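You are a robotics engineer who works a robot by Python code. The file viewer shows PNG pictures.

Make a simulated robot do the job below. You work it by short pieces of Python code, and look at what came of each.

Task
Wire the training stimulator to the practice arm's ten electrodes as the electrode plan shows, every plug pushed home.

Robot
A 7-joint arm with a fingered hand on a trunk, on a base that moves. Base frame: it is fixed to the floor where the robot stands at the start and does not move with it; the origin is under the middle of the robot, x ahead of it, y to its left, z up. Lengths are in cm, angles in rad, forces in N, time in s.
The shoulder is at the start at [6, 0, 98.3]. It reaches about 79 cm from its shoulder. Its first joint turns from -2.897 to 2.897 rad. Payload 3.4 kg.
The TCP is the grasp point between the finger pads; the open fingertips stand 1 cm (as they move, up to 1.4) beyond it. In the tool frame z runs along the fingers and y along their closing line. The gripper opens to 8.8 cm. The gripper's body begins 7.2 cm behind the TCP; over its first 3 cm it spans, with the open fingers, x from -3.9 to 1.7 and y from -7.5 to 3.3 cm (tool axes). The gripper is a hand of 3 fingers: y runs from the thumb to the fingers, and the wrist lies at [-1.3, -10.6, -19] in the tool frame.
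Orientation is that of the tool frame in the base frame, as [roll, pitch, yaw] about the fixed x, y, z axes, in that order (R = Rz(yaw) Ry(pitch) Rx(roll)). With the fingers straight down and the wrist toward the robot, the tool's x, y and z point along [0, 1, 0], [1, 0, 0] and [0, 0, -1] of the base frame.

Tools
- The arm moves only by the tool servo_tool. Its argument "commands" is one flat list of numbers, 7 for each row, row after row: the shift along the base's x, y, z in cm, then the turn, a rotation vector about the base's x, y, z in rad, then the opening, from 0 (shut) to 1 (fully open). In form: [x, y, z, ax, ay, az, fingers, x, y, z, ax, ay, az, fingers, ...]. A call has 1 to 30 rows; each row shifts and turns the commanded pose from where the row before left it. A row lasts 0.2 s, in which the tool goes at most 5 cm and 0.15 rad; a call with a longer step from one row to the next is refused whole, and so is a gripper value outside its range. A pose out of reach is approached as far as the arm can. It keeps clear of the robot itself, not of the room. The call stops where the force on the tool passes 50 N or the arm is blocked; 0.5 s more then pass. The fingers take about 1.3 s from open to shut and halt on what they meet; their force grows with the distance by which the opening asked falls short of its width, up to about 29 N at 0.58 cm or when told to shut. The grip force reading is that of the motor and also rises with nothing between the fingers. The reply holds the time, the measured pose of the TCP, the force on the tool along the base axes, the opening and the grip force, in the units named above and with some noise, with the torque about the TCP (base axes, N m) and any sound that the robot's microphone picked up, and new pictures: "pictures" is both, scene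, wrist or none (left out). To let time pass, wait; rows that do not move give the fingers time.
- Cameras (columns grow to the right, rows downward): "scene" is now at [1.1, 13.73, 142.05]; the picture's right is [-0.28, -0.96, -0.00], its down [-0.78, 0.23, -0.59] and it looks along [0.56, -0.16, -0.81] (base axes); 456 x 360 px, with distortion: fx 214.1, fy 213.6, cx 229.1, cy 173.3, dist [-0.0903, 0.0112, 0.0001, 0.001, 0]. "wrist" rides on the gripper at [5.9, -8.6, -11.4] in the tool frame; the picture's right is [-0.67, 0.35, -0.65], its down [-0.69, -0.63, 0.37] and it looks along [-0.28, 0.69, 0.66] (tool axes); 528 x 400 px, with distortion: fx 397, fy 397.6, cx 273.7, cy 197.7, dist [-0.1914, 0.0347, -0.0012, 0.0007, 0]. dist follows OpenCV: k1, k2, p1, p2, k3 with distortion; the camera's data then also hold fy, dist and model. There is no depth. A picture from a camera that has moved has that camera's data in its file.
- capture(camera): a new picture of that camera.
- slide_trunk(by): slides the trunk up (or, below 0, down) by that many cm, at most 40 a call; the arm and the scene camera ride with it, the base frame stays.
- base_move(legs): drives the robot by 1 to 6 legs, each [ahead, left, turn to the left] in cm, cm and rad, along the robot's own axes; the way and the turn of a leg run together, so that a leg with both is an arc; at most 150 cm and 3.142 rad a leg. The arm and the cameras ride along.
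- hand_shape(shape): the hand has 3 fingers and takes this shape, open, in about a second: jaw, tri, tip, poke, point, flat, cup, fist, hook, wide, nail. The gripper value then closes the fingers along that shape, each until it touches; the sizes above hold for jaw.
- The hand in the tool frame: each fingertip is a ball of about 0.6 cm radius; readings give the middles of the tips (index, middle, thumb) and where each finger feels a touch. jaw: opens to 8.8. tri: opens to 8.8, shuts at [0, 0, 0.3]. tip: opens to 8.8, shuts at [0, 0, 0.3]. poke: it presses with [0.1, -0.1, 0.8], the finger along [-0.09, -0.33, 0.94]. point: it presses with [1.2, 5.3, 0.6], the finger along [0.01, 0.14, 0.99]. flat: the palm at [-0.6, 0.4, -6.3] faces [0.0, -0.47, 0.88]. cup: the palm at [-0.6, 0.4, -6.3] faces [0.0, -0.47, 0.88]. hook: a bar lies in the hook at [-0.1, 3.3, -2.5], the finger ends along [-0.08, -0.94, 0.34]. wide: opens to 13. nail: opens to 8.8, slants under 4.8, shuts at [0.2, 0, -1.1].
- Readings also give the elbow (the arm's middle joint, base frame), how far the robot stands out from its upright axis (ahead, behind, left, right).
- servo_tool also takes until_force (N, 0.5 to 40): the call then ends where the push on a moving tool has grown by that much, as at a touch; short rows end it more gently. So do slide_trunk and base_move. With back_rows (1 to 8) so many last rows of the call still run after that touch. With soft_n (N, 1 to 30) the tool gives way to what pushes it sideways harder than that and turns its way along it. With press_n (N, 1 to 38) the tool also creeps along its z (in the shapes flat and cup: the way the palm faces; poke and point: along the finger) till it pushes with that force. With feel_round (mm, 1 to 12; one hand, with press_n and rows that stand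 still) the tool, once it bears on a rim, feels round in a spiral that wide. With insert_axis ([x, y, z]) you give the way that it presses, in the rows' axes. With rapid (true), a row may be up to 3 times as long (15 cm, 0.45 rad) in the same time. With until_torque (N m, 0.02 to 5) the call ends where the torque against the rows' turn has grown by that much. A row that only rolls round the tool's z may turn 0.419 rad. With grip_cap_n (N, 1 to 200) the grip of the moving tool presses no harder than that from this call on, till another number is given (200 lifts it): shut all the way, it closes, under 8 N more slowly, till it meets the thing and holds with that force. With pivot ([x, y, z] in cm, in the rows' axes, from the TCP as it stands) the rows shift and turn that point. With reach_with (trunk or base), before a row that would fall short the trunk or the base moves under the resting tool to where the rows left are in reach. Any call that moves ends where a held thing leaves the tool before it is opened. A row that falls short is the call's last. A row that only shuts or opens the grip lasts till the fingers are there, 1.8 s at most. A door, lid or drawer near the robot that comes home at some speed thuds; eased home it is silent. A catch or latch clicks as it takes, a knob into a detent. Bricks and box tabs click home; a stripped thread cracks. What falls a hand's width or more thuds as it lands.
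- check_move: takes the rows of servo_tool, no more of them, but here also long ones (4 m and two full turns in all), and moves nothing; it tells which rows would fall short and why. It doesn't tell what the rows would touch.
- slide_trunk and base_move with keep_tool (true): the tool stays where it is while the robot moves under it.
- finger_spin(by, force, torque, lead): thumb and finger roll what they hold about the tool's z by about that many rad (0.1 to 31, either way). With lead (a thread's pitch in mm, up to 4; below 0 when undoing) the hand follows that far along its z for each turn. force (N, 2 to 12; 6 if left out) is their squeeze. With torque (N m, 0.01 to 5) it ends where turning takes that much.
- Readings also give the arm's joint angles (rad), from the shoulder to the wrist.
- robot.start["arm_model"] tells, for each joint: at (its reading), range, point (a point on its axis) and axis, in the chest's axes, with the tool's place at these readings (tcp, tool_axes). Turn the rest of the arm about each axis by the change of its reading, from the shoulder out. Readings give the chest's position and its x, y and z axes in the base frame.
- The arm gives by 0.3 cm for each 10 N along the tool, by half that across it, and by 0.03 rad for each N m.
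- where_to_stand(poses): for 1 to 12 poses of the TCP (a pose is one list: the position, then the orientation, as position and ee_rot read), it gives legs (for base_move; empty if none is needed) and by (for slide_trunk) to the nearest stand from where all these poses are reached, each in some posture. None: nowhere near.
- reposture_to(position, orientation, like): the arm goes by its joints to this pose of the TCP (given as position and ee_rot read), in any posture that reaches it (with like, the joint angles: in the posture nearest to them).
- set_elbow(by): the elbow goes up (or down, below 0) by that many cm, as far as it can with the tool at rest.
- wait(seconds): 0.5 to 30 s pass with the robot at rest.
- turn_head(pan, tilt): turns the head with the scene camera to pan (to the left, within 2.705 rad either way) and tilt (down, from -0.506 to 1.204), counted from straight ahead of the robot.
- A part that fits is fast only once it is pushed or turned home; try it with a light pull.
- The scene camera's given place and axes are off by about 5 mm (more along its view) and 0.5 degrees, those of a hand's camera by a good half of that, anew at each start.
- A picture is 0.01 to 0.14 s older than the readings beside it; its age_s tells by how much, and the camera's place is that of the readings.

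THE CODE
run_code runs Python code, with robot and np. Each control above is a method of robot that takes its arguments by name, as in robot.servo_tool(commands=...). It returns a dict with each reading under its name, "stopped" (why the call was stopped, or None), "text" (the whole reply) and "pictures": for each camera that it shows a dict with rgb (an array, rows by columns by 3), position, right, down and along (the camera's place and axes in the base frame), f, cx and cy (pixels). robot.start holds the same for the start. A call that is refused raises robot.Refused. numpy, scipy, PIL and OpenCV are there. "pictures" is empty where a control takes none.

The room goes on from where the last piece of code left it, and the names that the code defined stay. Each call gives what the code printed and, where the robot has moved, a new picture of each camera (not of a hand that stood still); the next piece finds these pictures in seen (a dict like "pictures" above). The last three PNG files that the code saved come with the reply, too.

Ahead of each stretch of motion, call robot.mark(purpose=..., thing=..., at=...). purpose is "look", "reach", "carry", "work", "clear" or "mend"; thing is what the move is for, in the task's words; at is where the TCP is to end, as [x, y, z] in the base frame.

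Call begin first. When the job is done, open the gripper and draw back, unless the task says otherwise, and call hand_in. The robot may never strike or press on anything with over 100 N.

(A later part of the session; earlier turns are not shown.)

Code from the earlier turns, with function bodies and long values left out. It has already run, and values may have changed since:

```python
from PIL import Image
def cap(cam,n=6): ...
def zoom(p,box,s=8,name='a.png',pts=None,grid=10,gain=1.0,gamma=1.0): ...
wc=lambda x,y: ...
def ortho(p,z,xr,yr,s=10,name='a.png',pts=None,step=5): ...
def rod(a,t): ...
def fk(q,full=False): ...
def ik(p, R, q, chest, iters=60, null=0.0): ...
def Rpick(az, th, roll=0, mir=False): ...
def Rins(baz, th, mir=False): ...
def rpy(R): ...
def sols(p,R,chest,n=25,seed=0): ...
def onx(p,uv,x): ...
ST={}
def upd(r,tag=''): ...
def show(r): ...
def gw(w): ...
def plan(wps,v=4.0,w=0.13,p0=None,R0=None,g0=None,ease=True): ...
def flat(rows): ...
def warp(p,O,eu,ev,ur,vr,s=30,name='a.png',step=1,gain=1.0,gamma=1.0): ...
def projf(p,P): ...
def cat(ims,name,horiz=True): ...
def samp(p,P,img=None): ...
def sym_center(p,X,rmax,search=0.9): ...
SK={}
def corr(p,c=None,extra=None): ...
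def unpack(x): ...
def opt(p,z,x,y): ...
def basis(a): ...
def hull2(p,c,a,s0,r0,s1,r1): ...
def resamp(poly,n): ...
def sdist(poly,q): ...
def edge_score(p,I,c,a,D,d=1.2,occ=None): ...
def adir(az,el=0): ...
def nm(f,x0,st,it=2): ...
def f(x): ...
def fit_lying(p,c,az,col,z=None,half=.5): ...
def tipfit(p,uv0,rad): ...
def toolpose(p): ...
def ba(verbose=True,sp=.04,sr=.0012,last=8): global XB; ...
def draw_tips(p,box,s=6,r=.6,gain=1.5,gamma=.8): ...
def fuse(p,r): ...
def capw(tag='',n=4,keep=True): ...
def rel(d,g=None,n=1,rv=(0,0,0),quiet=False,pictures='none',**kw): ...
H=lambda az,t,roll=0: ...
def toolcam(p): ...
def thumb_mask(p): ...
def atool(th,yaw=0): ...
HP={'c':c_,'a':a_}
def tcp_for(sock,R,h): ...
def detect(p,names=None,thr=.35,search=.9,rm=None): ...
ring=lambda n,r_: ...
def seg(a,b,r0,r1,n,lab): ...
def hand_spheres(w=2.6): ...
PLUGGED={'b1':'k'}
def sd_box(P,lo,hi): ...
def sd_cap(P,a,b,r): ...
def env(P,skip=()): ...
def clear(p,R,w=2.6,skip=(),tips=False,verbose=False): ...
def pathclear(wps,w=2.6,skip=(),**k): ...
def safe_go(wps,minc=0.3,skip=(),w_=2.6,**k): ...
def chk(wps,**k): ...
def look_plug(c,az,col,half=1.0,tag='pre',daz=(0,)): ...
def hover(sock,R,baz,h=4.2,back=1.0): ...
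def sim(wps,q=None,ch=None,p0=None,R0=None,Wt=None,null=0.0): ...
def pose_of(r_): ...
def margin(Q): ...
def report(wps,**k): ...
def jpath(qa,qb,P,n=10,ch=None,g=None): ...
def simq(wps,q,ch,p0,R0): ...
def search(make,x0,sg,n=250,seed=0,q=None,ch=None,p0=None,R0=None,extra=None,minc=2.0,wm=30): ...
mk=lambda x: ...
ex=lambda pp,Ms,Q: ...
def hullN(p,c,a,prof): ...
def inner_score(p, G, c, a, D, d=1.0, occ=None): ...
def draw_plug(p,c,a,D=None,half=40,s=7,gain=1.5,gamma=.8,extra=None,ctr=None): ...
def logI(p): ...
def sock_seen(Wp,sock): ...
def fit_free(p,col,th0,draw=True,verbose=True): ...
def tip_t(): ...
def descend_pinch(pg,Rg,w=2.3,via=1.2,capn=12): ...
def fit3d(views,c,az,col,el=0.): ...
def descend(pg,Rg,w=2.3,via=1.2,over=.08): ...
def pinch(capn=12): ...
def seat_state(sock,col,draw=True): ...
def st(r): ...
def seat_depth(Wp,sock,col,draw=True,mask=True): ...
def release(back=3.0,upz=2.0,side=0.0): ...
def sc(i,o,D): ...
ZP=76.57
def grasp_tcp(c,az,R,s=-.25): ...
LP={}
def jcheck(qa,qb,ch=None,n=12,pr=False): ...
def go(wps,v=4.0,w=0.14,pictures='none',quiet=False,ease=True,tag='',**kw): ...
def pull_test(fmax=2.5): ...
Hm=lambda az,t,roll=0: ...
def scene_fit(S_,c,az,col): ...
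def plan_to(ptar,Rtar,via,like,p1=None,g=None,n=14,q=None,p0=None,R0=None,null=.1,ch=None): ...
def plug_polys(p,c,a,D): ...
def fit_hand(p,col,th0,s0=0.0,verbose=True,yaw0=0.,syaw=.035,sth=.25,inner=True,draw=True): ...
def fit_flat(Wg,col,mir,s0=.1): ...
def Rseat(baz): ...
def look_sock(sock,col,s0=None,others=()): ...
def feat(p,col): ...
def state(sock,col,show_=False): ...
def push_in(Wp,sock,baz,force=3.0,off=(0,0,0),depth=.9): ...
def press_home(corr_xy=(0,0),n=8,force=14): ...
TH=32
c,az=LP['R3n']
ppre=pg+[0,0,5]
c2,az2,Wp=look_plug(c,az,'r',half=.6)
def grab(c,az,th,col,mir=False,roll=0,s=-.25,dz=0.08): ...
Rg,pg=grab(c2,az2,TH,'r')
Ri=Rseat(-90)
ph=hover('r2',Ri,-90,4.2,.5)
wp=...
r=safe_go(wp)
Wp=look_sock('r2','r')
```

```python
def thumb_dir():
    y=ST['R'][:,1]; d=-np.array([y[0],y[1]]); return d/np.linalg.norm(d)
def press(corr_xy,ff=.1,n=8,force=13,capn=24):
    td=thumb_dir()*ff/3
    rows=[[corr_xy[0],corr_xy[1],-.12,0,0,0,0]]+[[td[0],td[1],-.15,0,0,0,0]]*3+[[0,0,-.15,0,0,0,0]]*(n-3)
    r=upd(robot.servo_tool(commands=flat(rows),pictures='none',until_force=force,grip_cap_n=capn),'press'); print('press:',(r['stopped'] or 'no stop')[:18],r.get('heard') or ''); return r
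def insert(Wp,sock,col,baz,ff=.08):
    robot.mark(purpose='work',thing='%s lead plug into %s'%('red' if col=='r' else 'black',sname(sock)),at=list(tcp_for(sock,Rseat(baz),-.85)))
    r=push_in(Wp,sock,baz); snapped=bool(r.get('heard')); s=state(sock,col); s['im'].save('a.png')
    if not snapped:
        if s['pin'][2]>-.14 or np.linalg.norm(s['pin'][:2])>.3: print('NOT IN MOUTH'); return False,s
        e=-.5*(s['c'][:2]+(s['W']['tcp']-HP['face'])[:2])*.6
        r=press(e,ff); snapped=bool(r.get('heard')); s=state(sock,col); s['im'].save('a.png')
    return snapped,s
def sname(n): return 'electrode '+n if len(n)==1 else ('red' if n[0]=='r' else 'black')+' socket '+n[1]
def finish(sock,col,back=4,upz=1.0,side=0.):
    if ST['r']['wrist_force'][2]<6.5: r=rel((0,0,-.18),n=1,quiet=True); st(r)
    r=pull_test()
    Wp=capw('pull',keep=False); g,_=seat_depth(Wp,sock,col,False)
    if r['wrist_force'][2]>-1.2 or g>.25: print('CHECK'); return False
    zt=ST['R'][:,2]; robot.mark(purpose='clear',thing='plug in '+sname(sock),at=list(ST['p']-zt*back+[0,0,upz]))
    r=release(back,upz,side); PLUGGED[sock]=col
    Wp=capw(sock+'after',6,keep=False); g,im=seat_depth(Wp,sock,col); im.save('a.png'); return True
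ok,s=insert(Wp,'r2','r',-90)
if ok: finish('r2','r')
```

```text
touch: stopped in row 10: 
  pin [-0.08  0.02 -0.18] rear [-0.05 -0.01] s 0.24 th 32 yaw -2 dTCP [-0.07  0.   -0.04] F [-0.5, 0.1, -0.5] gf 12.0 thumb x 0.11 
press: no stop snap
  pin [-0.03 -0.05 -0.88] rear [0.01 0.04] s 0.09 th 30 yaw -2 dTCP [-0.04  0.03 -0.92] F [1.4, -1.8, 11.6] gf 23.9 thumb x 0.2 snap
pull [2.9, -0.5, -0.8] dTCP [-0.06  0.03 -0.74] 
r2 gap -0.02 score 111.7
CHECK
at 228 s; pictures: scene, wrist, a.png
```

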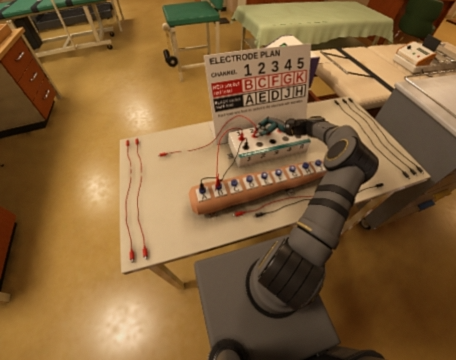

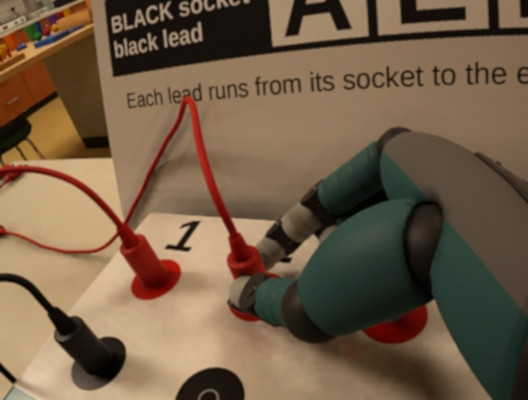

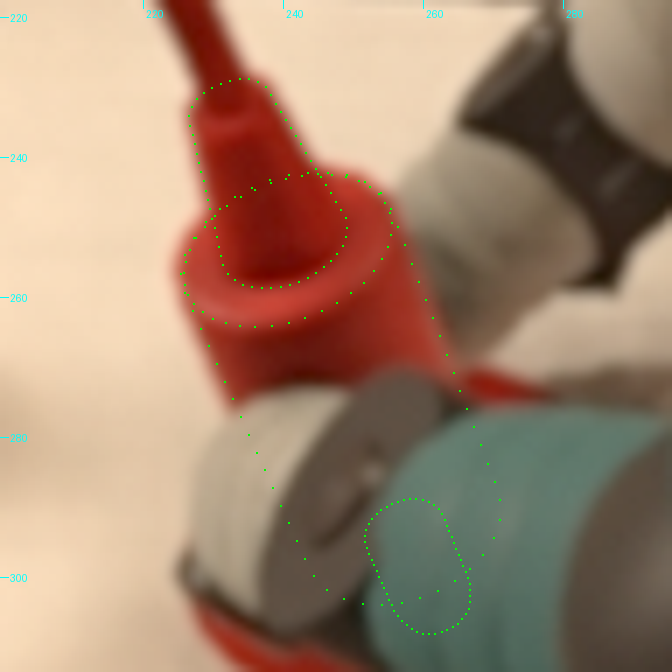

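```python
def pull_test(fmax=2.5):
    F=ST['r']['wrist_force'][2]; d=(F+fmax)/17
    r=rel((0,0,d),n=2,quiet=True); out=[r['wrist_force'][2]]
    for i in range(2):
        if r['wrist_force'][2]<-1.4: break
        r=rel((0,0,.14),n=1,quiet=True); out.append(r['wrist_force'][2])
    print('pull',out,'dTCP',(ST['p']-HP['face']).round(2),r.get('heard') or ''); return r
def let_go(sock,col,back=4,upz=1.0,side=0.):
    zt=ST['R'][:,2]; robot.mark(purpose='clear',thing='plug in '+sname(sock),at=list(ST['p']-zt*back+[0,0,upz]))
    r=release(back,upz,side); PLUGGED[sock]=col
    Wp=capw(sock+'after',6,keep=False); g,im=seat_depth(Wp,sock,col); im.save('a.png'); return Wp
def finish(sock,col,back=4,upz=1.0,side=0.):
    if ST['r']['wrist_force'][2]<6.5: r=rel((0,0,-.18),n=1,quiet=True); st(r)
    r=pull_test()
    Wp=capw('pull',keep=False); g,_=seat_depth(Wp,sock,col,False)
    if r['wrist_force'][2]>-1.2 or g>.25: print('CHECK'); return None
    return let_go(sock,col,back,upz,side)
r=rel((0,0,.14),n=1,quiet=True); st(r)
if r['wrist_force'][2]<-1.2:
    Wp=let_go('r2','r')
    g,im=seat_depth(Wp,'r1','r'); im.save('c.png')
    S11=cap('scene',8); ortho(corr(S11),ZP,(40,90),(-15,50),15,'b.png',step=5)
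```

```text
d [-0.11  0.   -0.53] F [-0.7, -2.0, -2.6] T [0.0, 0.03, -0.01] w 0.75 gf 24.2 [0.11, 0.9, 0.33] [0.03, -0.89, 0.19] None
released [65.77, -9.34, 87.08] [-0.3, 0.5, 1.1] None None
r2 gap 0.02 score 89.5
r1 gap 0.04 score 57.4
at 231 s; pictures: scene, wrist, a.png, c.png, b.png
```

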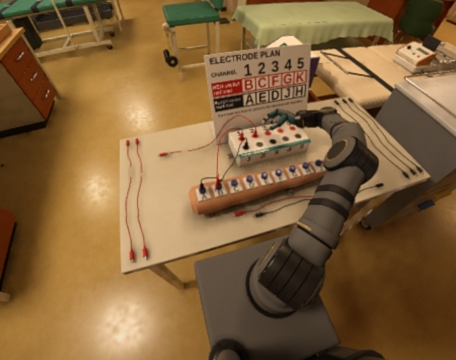

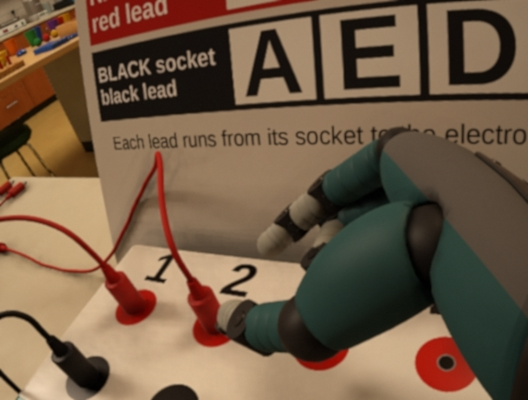

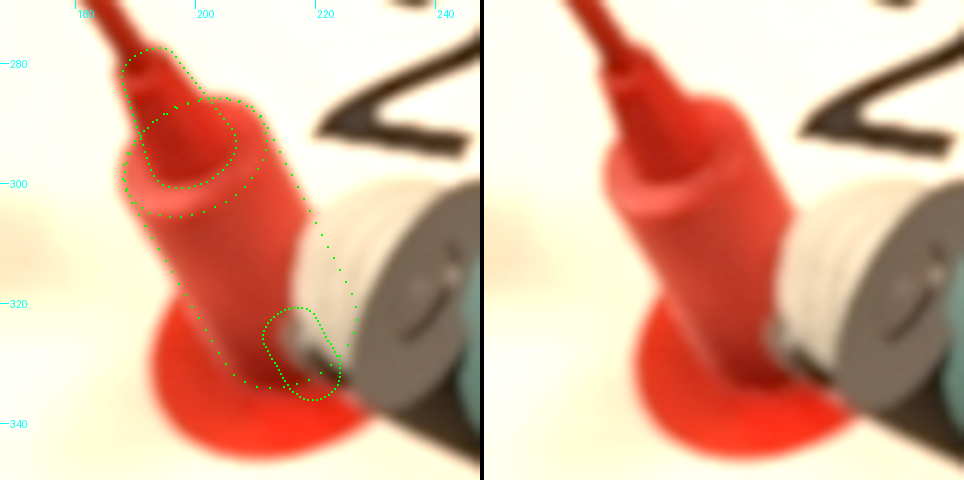

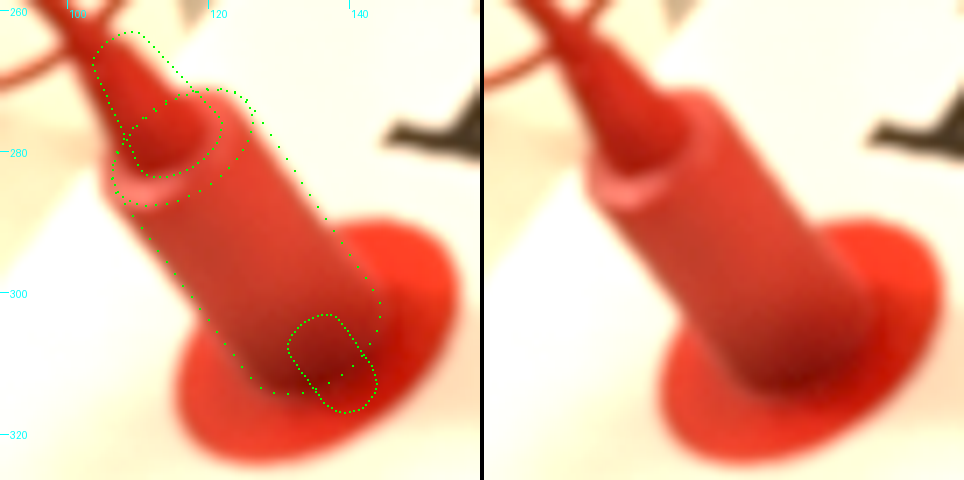

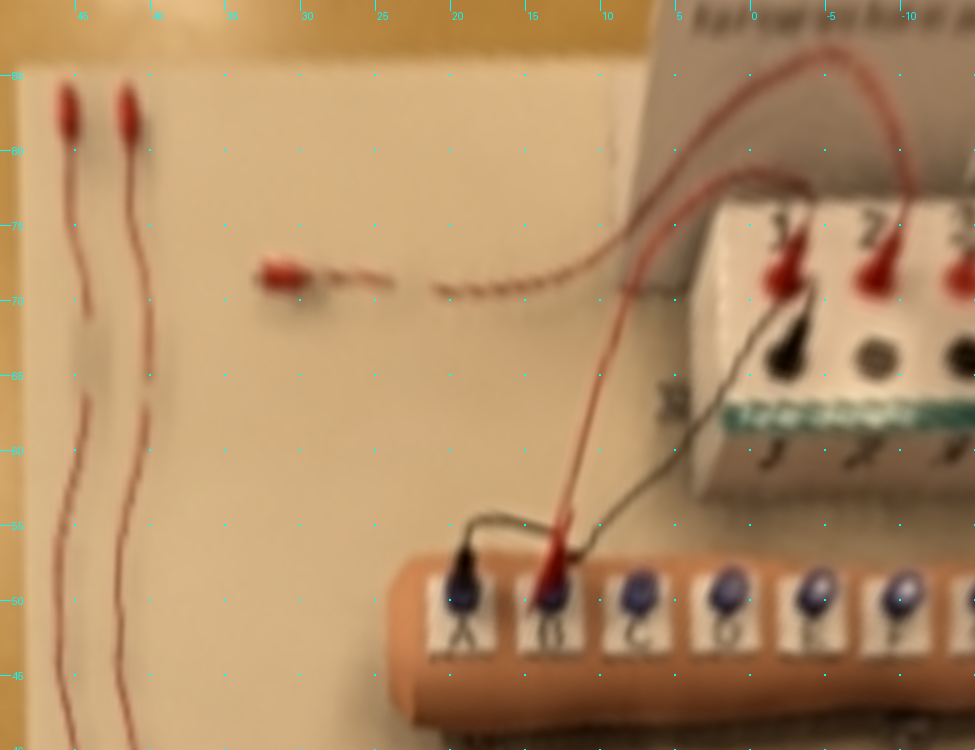

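```python
import inspect
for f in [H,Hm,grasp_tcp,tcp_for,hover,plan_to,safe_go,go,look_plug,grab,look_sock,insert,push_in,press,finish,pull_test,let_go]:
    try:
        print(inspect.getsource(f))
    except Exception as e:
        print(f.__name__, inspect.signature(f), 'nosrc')
print(ST['p'],ST['q'],ST['ch'],ST['g'])
print({k:np.round(v,2) if not isinstance(v,dict) else v for k,v in SK.items()})
print(LP)
```

```text
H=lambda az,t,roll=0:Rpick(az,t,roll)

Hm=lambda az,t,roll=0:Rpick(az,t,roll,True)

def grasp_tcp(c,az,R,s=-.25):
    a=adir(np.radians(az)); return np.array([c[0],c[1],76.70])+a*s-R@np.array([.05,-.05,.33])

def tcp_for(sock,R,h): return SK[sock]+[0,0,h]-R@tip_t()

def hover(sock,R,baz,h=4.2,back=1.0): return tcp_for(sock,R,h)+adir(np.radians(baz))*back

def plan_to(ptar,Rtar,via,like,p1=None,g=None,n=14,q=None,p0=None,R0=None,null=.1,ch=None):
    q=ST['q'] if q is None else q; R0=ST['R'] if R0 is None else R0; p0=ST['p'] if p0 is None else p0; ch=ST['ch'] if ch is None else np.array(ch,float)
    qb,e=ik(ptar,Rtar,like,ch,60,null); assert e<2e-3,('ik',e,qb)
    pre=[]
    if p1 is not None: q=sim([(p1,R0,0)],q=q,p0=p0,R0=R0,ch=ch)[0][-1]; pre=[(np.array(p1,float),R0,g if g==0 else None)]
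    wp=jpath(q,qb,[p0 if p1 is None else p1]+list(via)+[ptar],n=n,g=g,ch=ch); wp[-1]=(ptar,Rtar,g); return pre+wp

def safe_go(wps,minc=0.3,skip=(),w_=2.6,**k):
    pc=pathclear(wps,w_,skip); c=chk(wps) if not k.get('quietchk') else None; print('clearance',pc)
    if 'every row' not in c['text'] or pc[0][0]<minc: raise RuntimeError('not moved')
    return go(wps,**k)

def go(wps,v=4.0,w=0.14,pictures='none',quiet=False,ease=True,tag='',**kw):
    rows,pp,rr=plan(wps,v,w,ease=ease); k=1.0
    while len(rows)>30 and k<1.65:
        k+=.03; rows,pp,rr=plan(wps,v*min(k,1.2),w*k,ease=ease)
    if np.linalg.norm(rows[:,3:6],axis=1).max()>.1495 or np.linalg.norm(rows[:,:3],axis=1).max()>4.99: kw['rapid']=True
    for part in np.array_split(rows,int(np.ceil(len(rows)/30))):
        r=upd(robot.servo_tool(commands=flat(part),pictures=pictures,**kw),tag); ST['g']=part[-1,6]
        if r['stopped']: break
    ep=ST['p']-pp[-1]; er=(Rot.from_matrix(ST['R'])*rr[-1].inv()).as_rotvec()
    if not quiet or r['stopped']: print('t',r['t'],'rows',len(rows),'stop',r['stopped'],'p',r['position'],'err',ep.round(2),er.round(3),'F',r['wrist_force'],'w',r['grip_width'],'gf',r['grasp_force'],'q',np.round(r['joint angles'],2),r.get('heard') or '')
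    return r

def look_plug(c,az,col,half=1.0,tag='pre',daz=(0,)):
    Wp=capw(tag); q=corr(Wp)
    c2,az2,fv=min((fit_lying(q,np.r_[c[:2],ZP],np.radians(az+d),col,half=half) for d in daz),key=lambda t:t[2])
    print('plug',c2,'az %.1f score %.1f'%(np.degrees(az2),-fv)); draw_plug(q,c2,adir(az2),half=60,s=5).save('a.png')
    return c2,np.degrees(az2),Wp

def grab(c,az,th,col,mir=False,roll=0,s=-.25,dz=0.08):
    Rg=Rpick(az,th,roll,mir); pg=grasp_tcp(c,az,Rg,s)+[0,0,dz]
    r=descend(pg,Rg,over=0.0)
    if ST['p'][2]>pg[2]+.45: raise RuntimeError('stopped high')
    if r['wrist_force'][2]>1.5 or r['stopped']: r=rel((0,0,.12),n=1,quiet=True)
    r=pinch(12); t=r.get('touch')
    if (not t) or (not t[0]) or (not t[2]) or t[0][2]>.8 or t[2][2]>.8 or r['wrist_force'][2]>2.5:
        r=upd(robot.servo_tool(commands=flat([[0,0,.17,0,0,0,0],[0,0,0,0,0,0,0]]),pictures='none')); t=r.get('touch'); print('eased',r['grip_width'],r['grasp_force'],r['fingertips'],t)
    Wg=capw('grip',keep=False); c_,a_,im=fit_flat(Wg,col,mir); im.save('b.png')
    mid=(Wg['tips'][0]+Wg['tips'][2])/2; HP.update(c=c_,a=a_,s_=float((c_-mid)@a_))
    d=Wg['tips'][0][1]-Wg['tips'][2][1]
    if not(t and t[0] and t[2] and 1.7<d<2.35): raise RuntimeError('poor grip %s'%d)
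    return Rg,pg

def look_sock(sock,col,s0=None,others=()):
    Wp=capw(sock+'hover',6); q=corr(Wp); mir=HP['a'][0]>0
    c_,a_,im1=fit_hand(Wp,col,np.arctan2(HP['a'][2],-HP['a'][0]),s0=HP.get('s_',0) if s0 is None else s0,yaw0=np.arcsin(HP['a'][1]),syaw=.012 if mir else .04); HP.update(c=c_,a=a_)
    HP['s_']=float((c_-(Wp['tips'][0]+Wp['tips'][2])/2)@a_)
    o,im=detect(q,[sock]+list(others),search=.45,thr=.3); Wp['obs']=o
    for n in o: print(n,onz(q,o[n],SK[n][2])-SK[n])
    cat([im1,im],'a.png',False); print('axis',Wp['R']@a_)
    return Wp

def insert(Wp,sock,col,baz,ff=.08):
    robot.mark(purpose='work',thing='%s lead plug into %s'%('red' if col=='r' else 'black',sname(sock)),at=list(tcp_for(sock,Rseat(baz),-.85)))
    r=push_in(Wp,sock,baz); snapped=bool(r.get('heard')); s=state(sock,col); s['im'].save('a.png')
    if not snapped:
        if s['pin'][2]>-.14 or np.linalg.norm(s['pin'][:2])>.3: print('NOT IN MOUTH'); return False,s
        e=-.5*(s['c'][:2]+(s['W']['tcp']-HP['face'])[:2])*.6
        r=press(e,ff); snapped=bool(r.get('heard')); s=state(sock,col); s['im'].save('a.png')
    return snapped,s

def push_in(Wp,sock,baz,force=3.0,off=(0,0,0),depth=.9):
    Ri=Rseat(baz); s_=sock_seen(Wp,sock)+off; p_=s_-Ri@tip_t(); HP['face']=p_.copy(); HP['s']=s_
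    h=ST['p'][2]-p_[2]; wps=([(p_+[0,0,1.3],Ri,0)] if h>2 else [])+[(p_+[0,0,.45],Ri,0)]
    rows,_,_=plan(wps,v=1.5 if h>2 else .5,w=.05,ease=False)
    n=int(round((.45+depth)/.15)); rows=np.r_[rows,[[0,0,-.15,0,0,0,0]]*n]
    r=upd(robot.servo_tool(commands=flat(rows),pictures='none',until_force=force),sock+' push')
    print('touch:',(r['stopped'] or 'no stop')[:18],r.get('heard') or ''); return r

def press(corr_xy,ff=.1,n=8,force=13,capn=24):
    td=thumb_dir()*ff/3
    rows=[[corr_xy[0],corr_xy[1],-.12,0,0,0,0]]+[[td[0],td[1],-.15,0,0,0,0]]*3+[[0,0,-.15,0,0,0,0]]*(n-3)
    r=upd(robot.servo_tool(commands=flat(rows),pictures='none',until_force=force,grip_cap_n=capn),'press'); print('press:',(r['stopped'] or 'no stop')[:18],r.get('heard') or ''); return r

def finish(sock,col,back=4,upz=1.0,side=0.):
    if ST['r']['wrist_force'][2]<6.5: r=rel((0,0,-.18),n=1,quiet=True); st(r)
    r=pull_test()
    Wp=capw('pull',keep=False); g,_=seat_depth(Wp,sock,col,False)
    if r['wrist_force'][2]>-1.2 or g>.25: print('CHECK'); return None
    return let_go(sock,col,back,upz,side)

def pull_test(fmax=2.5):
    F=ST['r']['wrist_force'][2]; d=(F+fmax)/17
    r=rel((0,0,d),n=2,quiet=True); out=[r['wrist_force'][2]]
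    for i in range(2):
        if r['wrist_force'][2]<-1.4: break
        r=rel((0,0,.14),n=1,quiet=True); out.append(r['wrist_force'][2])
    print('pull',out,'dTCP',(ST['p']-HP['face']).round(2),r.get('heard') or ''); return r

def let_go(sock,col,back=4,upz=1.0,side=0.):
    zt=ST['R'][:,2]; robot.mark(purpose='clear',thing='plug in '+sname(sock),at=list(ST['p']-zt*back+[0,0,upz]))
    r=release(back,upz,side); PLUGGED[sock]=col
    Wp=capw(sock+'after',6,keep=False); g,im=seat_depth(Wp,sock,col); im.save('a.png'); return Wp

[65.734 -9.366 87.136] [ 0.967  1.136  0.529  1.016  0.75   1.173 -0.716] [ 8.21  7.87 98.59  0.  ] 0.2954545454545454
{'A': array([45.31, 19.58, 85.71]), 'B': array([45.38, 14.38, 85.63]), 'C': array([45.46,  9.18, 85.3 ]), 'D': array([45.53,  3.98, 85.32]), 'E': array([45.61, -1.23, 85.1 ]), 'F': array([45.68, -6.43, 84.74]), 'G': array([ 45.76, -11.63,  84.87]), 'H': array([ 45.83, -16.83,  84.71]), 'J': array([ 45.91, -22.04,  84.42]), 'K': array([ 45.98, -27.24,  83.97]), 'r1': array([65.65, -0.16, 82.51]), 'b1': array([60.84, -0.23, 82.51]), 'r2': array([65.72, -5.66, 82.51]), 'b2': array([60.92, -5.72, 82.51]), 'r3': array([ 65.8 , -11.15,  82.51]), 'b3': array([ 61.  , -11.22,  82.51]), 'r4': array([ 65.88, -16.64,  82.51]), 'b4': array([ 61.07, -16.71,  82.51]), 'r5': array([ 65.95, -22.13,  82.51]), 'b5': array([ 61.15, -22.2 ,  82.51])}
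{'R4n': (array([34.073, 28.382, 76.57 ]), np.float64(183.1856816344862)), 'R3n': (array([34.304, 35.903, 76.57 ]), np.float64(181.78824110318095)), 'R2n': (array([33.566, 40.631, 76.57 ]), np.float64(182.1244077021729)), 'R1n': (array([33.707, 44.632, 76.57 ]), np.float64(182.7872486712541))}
at 231 s; pictures: none, as the robot has not moved
```

```python
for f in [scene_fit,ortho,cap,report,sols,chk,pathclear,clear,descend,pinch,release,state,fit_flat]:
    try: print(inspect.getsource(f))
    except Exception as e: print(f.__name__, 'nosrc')
S12=cap('scene',8)
ortho(corr(S12),ZP,(25,95),(-15,55),12,'a.png',5)
from PIL import Image
Image.fromarray(S12['rgb'].astype(np.uint8)).resize((1368,1080),Image.LANCZOS).save('b.png')
```

```text
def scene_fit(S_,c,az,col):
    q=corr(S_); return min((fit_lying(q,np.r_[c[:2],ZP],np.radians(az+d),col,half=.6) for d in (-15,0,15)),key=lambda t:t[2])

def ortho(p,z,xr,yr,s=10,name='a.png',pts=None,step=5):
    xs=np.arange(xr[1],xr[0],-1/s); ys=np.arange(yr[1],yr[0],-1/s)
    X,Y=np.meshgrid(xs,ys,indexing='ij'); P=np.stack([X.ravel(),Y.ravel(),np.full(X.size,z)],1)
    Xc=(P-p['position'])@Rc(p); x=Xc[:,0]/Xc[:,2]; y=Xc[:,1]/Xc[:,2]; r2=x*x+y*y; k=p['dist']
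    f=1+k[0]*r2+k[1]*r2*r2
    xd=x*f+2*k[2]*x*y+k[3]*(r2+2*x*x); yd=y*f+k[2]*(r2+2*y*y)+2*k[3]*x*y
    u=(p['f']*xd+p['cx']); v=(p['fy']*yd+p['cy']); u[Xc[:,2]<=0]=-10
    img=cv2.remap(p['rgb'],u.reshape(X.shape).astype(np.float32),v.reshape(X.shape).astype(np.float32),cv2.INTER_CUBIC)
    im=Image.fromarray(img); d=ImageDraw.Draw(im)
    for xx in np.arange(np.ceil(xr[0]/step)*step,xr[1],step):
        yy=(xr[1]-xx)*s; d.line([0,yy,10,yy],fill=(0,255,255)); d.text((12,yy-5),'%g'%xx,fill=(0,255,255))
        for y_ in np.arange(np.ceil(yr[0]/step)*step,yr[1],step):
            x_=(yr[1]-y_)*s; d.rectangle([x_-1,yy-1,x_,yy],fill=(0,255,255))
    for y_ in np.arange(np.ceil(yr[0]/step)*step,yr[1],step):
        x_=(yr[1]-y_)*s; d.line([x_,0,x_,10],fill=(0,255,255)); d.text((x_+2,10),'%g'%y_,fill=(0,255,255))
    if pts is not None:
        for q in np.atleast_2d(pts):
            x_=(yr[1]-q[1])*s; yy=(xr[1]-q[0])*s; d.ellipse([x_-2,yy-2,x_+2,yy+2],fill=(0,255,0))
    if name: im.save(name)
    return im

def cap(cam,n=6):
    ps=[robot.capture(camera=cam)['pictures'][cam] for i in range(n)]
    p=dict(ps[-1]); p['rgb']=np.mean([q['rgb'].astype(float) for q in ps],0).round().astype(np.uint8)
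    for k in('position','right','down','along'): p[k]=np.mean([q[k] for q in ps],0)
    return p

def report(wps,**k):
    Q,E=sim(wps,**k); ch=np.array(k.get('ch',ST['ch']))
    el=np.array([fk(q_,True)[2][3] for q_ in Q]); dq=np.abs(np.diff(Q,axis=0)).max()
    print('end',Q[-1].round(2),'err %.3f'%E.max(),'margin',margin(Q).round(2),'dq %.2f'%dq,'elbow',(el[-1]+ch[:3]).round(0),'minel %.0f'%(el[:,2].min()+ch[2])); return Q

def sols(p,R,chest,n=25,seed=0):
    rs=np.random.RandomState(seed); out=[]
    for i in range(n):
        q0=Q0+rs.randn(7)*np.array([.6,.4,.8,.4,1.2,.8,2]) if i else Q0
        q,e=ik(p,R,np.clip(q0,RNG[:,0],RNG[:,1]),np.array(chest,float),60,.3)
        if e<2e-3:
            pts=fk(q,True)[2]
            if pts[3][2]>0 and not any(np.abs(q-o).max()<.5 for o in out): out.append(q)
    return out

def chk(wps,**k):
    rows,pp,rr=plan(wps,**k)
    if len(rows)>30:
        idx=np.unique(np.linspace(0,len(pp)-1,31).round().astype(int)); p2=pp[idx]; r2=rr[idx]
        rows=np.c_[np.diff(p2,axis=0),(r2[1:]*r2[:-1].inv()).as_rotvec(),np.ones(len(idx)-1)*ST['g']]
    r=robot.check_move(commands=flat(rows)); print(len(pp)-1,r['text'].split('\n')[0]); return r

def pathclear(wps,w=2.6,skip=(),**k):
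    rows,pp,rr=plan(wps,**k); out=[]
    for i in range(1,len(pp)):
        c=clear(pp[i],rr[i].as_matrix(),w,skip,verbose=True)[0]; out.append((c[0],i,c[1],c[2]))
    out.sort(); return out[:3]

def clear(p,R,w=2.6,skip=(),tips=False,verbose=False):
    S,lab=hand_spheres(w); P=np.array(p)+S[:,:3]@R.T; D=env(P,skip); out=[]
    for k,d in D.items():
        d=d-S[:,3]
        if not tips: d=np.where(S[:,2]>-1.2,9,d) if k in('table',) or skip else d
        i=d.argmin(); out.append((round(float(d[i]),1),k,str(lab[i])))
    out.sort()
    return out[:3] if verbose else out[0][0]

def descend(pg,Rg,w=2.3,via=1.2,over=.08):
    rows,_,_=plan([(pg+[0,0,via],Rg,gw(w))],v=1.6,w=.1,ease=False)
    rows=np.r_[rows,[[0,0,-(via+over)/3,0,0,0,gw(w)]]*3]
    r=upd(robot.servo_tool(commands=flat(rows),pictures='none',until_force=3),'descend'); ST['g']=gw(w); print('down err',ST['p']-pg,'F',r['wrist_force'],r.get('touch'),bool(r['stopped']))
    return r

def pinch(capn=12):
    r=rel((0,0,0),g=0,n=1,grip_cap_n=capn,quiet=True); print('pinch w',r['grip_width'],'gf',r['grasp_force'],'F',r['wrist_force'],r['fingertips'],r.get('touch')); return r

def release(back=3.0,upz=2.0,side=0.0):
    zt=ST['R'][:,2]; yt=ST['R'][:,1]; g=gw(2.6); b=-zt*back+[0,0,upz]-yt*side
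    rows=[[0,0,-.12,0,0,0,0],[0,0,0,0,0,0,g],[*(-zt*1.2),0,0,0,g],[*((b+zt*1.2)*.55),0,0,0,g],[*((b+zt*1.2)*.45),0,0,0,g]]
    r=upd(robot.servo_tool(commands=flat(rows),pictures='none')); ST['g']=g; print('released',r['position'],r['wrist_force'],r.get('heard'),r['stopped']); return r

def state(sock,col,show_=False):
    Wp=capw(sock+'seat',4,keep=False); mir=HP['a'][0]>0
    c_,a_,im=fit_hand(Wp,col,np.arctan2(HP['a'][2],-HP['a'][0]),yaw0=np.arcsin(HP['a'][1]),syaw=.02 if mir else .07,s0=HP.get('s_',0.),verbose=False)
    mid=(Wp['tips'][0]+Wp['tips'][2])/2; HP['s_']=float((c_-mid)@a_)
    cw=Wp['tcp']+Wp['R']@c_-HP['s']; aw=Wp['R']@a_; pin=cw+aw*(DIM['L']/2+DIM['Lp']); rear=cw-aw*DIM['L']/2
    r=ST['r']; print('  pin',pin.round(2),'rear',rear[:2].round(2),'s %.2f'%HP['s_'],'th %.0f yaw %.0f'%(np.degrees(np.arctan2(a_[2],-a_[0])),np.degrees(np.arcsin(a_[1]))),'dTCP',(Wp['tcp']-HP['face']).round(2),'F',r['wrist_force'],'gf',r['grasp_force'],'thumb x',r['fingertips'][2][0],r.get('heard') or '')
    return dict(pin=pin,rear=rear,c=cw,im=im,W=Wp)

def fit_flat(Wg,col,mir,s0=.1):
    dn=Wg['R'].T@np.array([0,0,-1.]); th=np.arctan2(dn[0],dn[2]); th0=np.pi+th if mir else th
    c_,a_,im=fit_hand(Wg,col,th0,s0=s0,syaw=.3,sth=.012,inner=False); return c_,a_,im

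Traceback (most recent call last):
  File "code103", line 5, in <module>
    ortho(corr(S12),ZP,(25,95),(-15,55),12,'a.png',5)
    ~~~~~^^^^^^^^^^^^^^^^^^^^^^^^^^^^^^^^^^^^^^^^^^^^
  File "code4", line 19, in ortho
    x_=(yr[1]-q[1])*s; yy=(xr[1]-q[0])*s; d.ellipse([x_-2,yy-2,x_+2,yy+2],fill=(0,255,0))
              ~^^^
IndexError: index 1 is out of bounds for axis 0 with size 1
at 231 s; pictures: none, as the robot has not moved
```

```python
ortho(corr(S12),ZP,(25,95),(-15,55),12,'a.png',step=5)
Image.fromarray(S12['rgb']).resize((1368,1080),Image.LANCZOS).save('b.png')
c,az,f=scene_fit(S12,[71.4,31.2],89,'r'); print(c,np.degrees(az),f)
```

```text
[71.486 31.303 76.57 ] 85.17603665958495 -11.655656282637546
at 231 s; pictures: a.png, b.png
```

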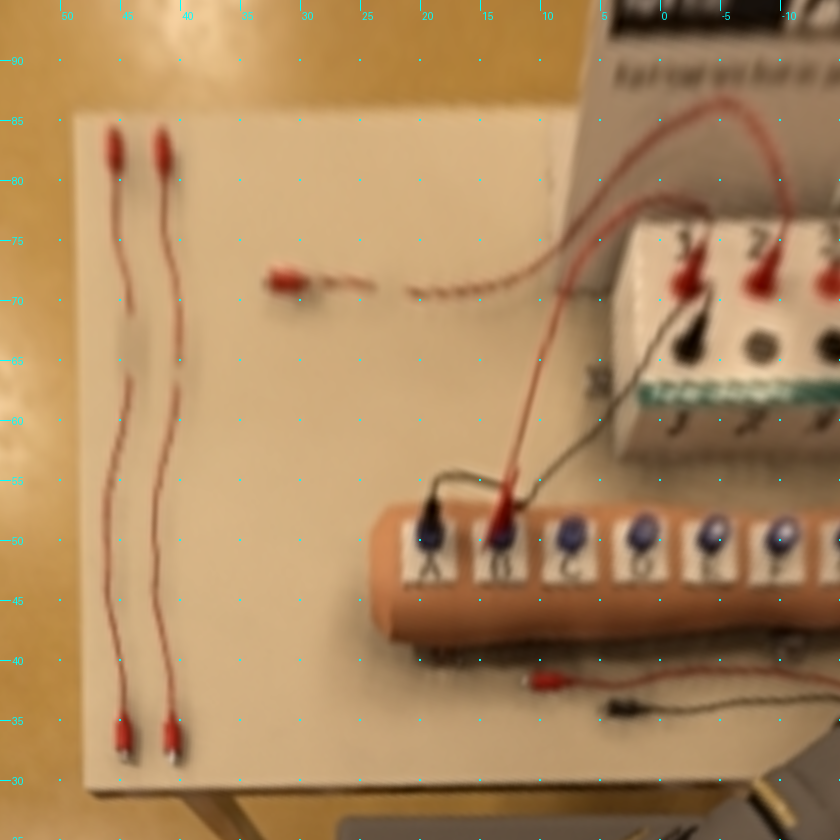

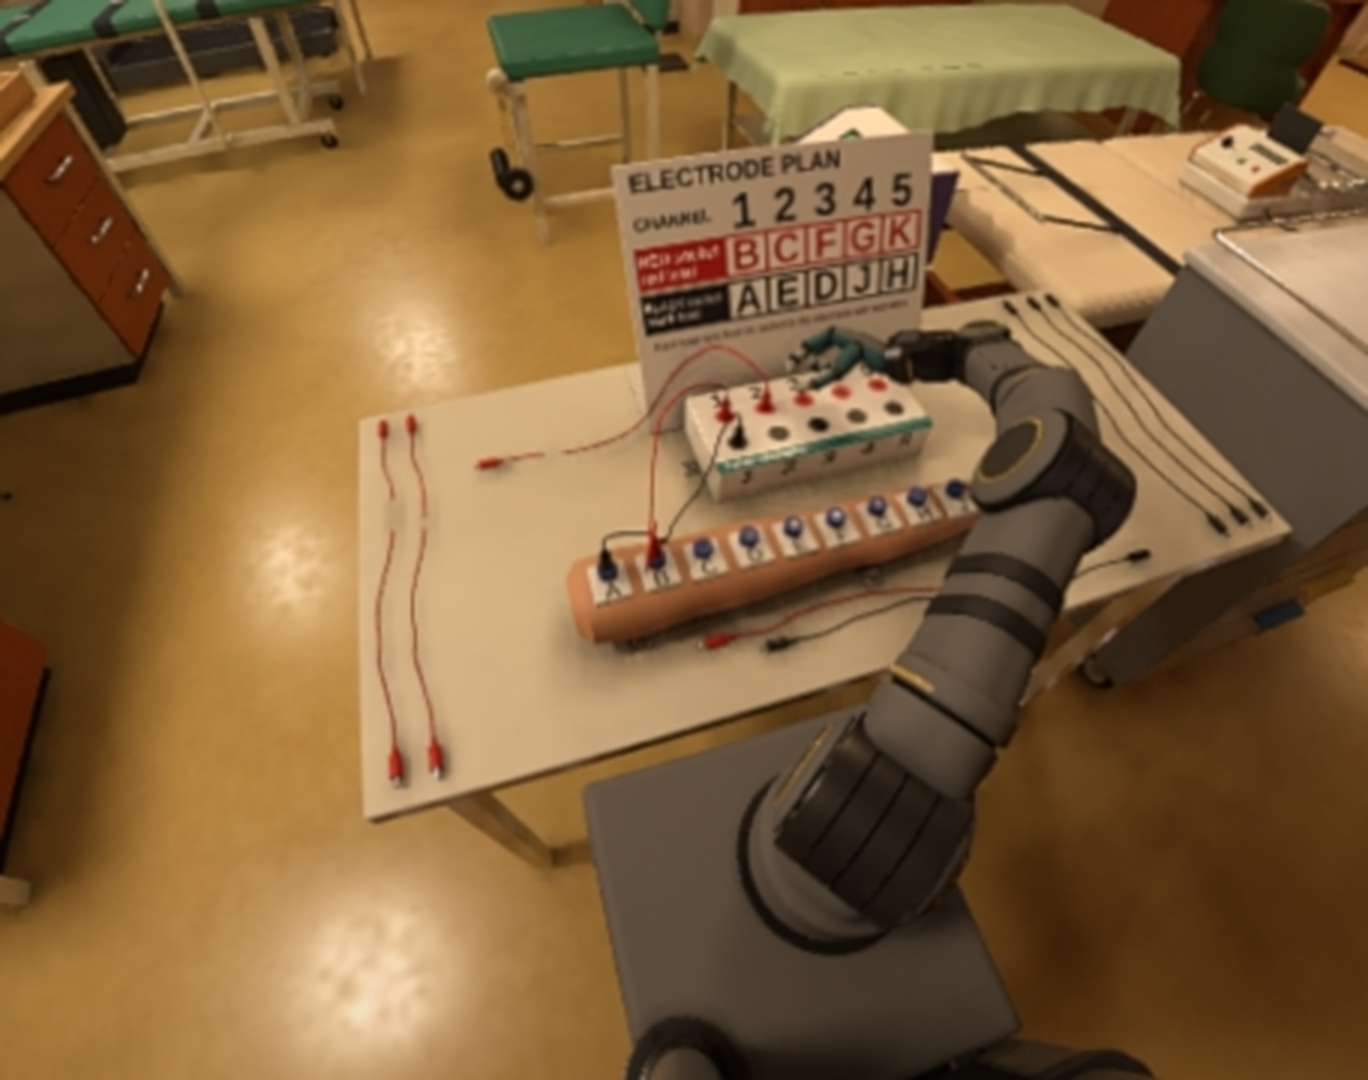

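```python
az=88; Rg=Hm(az,42); pg=grasp_tcp([71.45,31.25],az,Rg)
wp=plan_to(pg+[0,0,5],Rg,[[62,-8,103],[62,15,104],[69,29,92]],[-.6,1.0,-.6,1.4,2.2,.45,-.7],p1=ST['p']+[-1,-1.5,4],g=gw(2.3))
Q=report(wp); print(pathclear(wp)); chk(wp)
```

```text
end [ 0.26  0.98  0.68  1.46  0.59  0.07 -0.35] err 0.000 margin [1.83 0.95 1.81 0.87 1.97 0.64 2.32] dq 0.08 elbow [ 37.   4. 111.] minel 107
[(3.9, 1, 'plugs', 'idx'), (6.4, 2, 'plugs', 'idx'), (6.5, 19, 'table', 'mid')]
19 every row is in reach
at 231 s; pictures: scene, wrist
```

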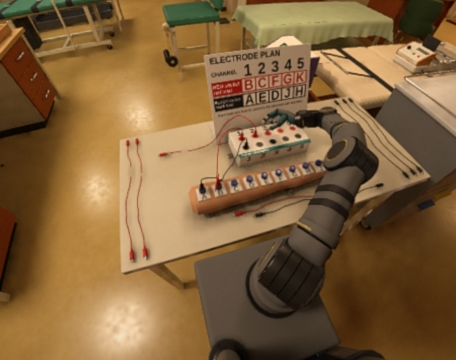

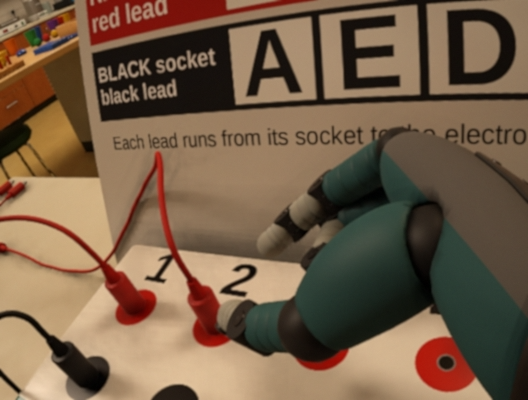

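```python
wpA=wp
qa=Q[-1]
qg=sim([(pg,Rg,0)],q=qa,p0=pg+[0,0,5],R0=Rg)[0][-1]; print(qg)
HPs=dict(HP)
HP.update(c=np.array([.05,-.05,.33])+np.array([np.cos(np.radians(42)),0,np.sin(np.radians(42))])*.25,a=np.array([np.cos(np.radians(42)),0,np.sin(np.radians(42))]))
for baz in (-110,-120,-135,-150):
    Ri=Rseat(baz); ph=hover('C',Ri,baz,2.5,3.0)
    print(baz,'clear',clear(tcp_for('C',Ri,-.9),Ri,.8,verbose=True), [s.round(2) for s in sols(ph,Ri,ST['ch'],15)])
    try:
        w2=plan_to(ph,Ri,[[68,26,95],[55,12,104],[42,5,97]],[.3,.3,0,2.2,.9,1.4,2.7],p1=pg+[0,0,4],g=0,q=qg,p0=pg,R0=Rg)
        report(w2,q=qg,p0=pg,R0=Rg)
    except AssertionError as e: print(e)
```

```text
[ 0.308  1.152  0.759  1.419  0.526 -0.008 -0.436]
-110 clear [(0.7, 'pads', 'idx'), (2.5, 'parm', 'idx'), (3.8, 'plugs', 'idx')] [array([ 1.49,  1.5 ,  1.69,  1.85, -0.46,  1.69, -2.61]), array([0.56, 0.41, 0.11, 1.85, 0.53, 1.73, 2.6 ]), array([-1.64, -1.27, -1.59,  1.85, -0.29,  1.61, -2.8 ]), array([ 0.47,  0.41,  0.  ,  1.85, -2.59, -1.74, -0.57])]
end [ 0.28  0.42 -0.21  1.85  0.6   1.78  2.52] err 0.000 margin [2.53 0.98 1.84 0.65 2.17 0.19 0.49] dq 0.10 elbow [ 27.   3. 121.] minel 109
-120 clear [(0.7, 'pads', 'idx'), (2.5, 'parm', 'idx'), (3.6, 'plugs', 'idx')] [array([ 1.63,  1.49,  1.69,  1.98, -0.44,  1.53, -2.53]), array([0.65, 0.32, 0.15, 1.98, 0.62, 1.64, 2.65]), array([-1.5 , -1.25, -1.57,  1.98, -0.26,  1.46, -2.72]), array([ 0.66,  0.32,  0.16,  1.98, -2.53, -1.63, -0.49])]
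end [ 0.3   0.33 -0.24  1.98  0.69  1.69  2.57] err 0.000 margin [2.54 0.98 1.84 0.56 2.17 0.25 0.43] dq 0.10 elbow [ 25.   4. 122.] minel 109
-135 clear [(0.7, 'pads', 'idx'), (2.4, 'parm', 'idx'), (3.4, 'plugs', 'idx')] [array([-1.29, -1.21, -1.52,  2.18, -0.22,  1.22, -2.62]), array([0.86, 0.19, 0.29, 2.18, 0.75, 1.49, 2.72]), array([ 1.82,  1.48,  1.71,  2.18, -0.45,  1.3 , -2.39]), array([ 0.95,  0.19,  0.39,  2.18, -2.41, -1.48, -0.4 ])]
end [ 0.31  0.19 -0.29  2.18  0.81  1.55  2.66] err 0.000 margin [2.54 0.98 1.84 0.38 2.05 0.36 0.34] dq 0.10 elbow [ 22.   4. 124.] minel 109
-150 clear [(0.7, 'pads', 'idx'), (2.4, 'parm', 'idx'), (3.2, 'plugs', 'idx')] [array([-1.1 , -1.18, -1.44,  2.38, -0.19,  0.98, -2.5 ]), array([1.18, 0.02, 0.55, 2.38, 0.92, 1.38, 2.77]), array([ 1.19,  0.02,  0.56,  2.38, -2.22, -1.38, -0.37])]
end [ 0.31  0.02 -0.32  2.38  0.93  1.39  2.76] err 0.000 margin [2.53 0.98 1.84 0.18 1.93 0.5  0.24] dq 0.10 elbow [ 18.   6. 125.] minel 109
at 231 s; pictures: none, as the robot has not moved
```

```python
robot.mark(purpose='reach',thing='free plug of the red lead of channel 2',at=list(pg))
r=safe_go(wpA)
c,az,Wp=look_plug([71.45,31.25],88,'r',daz=(-8,0,8))
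Image.fromarray(Wp['rgb']).save('b.png')
```

```text
19 every row is in reach
clearance [(3.9, 1, 'plugs', 'idx'), (6.4, 2, 'plugs', 'idx'), (6.5, 19, 'table', 'mid')]
t 235.8 rows 19 stop None p [71.35, 30.57, 81.99] err [-0.13 -0.17  0.08] [-0.    -0.002 -0.005] F [-0.3, 0.6, 0.2] w 2.38 gf 0.0 q [ 0.28  0.98  0.69  1.47  0.61  0.06 -0.37] 
plug [71.453 31.278 76.57 ] az 89.5 score 40.4
at 236 s; pictures: scene, wrist, a.png, b.png
```

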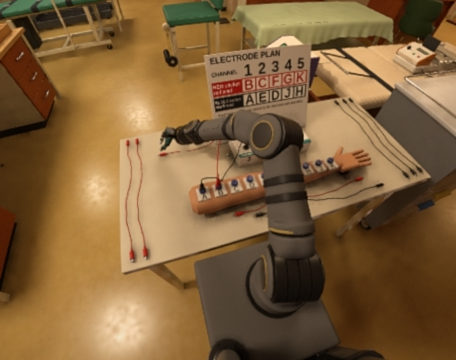

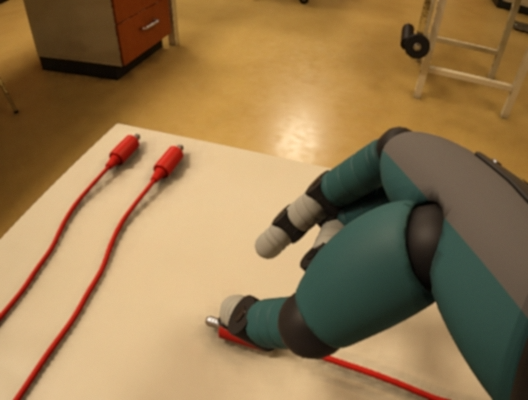

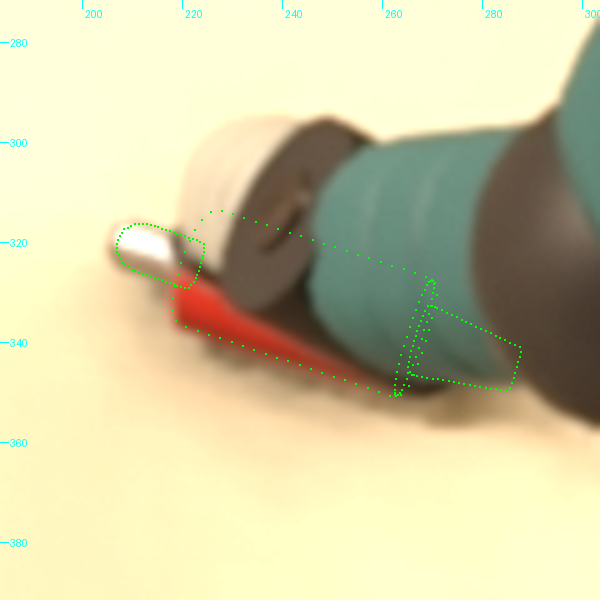

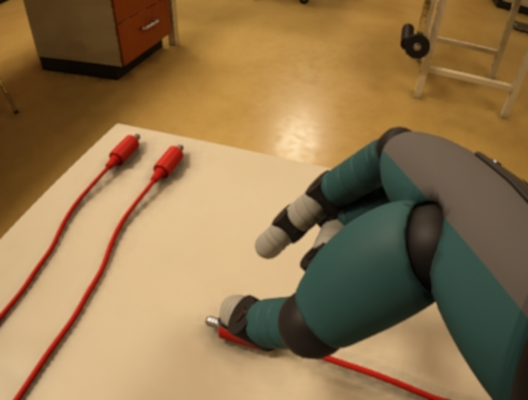

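```python
Rg,pg=grab([71.46,31.29],89,42,'r',mir=True)
print(HP)
```

```text
down err [0.079 0.039 0.048] F [0.4, -0.1, 1.2] [None, None, [-0.45, -1.9, 0.92]] False
pinch w 0.84 gf 8.5 F [-1.3, -0.6, 0.2] [[0.12, 0.82, 0.44], [-0.72, -0.36, -3.96], [0.05, -1.34, 0.19]] [[-0.02, 0.52, 0.29], None, [-0.01, -0.93, 0.43]]
in hand: s 0.20 n 0.05 y 0.02 th 138.2 yaw -4.5 score 99.9 c [ 0.204 -0.257  0.484] tip [ 1.716 -0.416  1.837]
{'c': array([ 0.204, -0.257,  0.484]), 'a': array([ 0.743, -0.078,  0.665]), 'face': array([65.804, -6.125, 84.675]), 's': array([65.751, -5.659, 82.509]), 's_': 0.2005751652585154, 'mir': True}
at 239 s; pictures: scene, wrist, b.png
```

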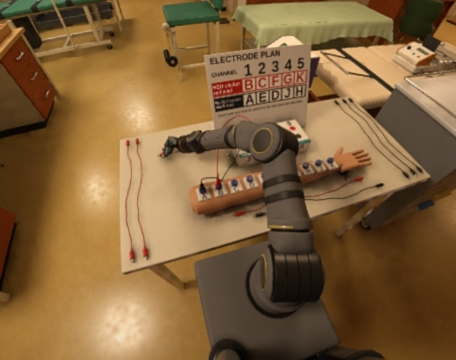

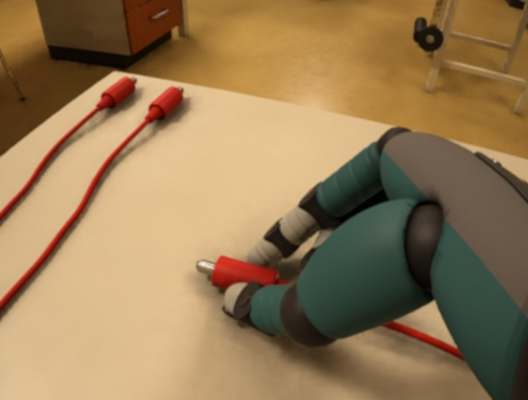

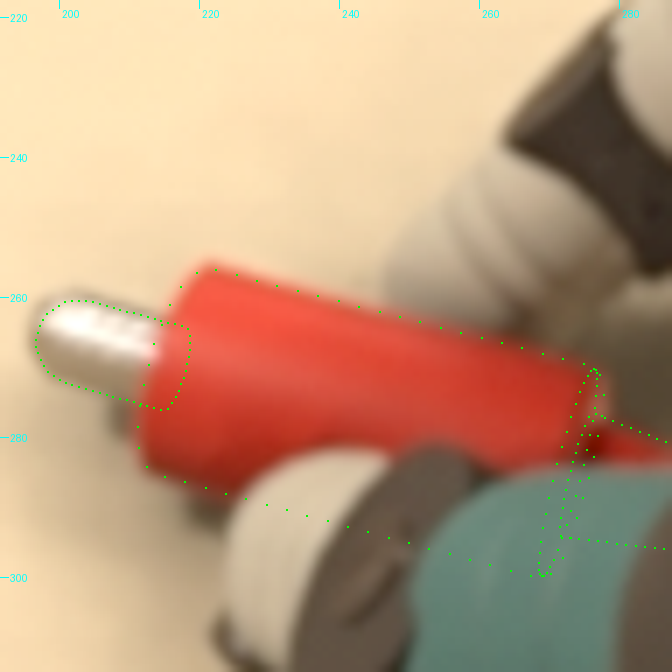

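```python
baz=-130; Ri=Rseat(baz); ph=tcp_for('C',Ri,2.2)+[-2.0,-.8,0]
wp=plan_to(ph,Ri,[[68,26,95],[55,13,105],[42,6,98]],[.3,.3,0,2.2,.9,1.4,2.7],p1=ST['p']+[0,0,4],g=0)
report(wp)
robot.mark(purpose='carry',thing='red lead of channel 2 to electrode C',at=list(ph))
r=safe_go(wp,w_=.8)
Wp=look_sock('C','r',others=('D',))
```

```text
end [ 0.33  0.27 -0.22  2.12  0.8   1.62  2.67] err 0.000 margin [2.5  0.97 1.84 0.45 2.07 0.27 0.33] dq 0.10 elbow [ 24.   4. 123.] minel 109
31 every row is in reach
clearance [(3.9, 1, 'table', 'mid'), (3.9, 31, 'pads', 'thb'), (5.2, 30, 'pads', 'thb')]
t 245.8 rows 29 stop None p [43.22, 8.35, 89.85] err [ 0.08  0.   -0.18] [-0.001  0.006  0.   ] F [-1.0, -0.1, -0.8] w 1.02 gf 5.7 q [ 0.33  0.28 -0.22  2.11  0.8   1.62  2.68] 
in hand: s 0.24 n 0.23 y 0.04 th 146.4 yaw -4.6 score 81.2 c [ 0.196 -0.136  0.59 ] tip [ 1.885 -0.298  1.713]
C [-0.001  0.076  0.   ]
D [-0.003  0.079  0.   ]
axis [-0.095 -0.111 -0.989]
at 246 s; pictures: scene, wrist, a.png
```

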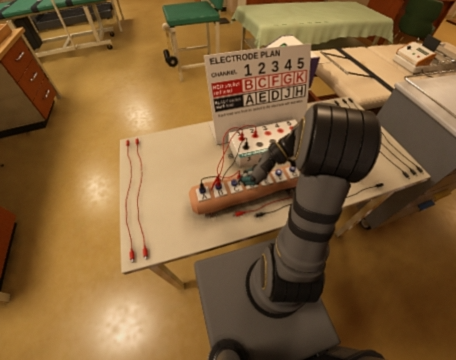

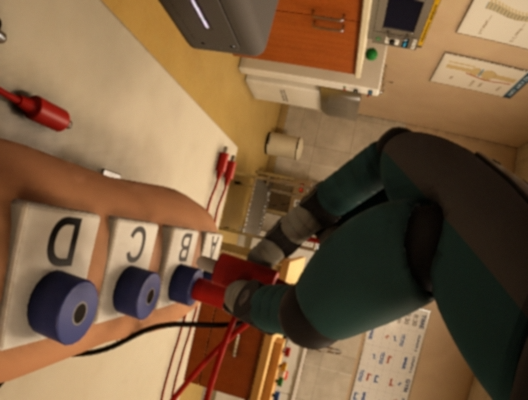

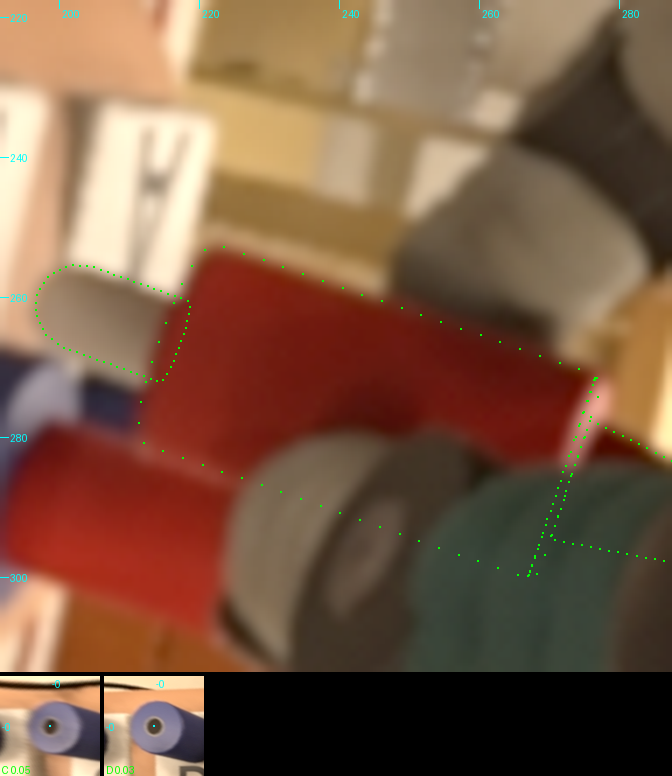

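```python
print(Wp['tips'],ST['r'].get('touch'))
zoom(corr(Wp),[180,235,300,325],8,'a.png',gain=2.2,gamma=.8)
```

```text
[[ 0.12  0.86  0.28]
 [-0.69 -0.22 -4.88]
 [ 0.13 -1.18  0.25]] [[0.05, 0.53, 0.32], None, [0.05, -0.68, 0.18]]
at 246 s; pictures: a.png
```

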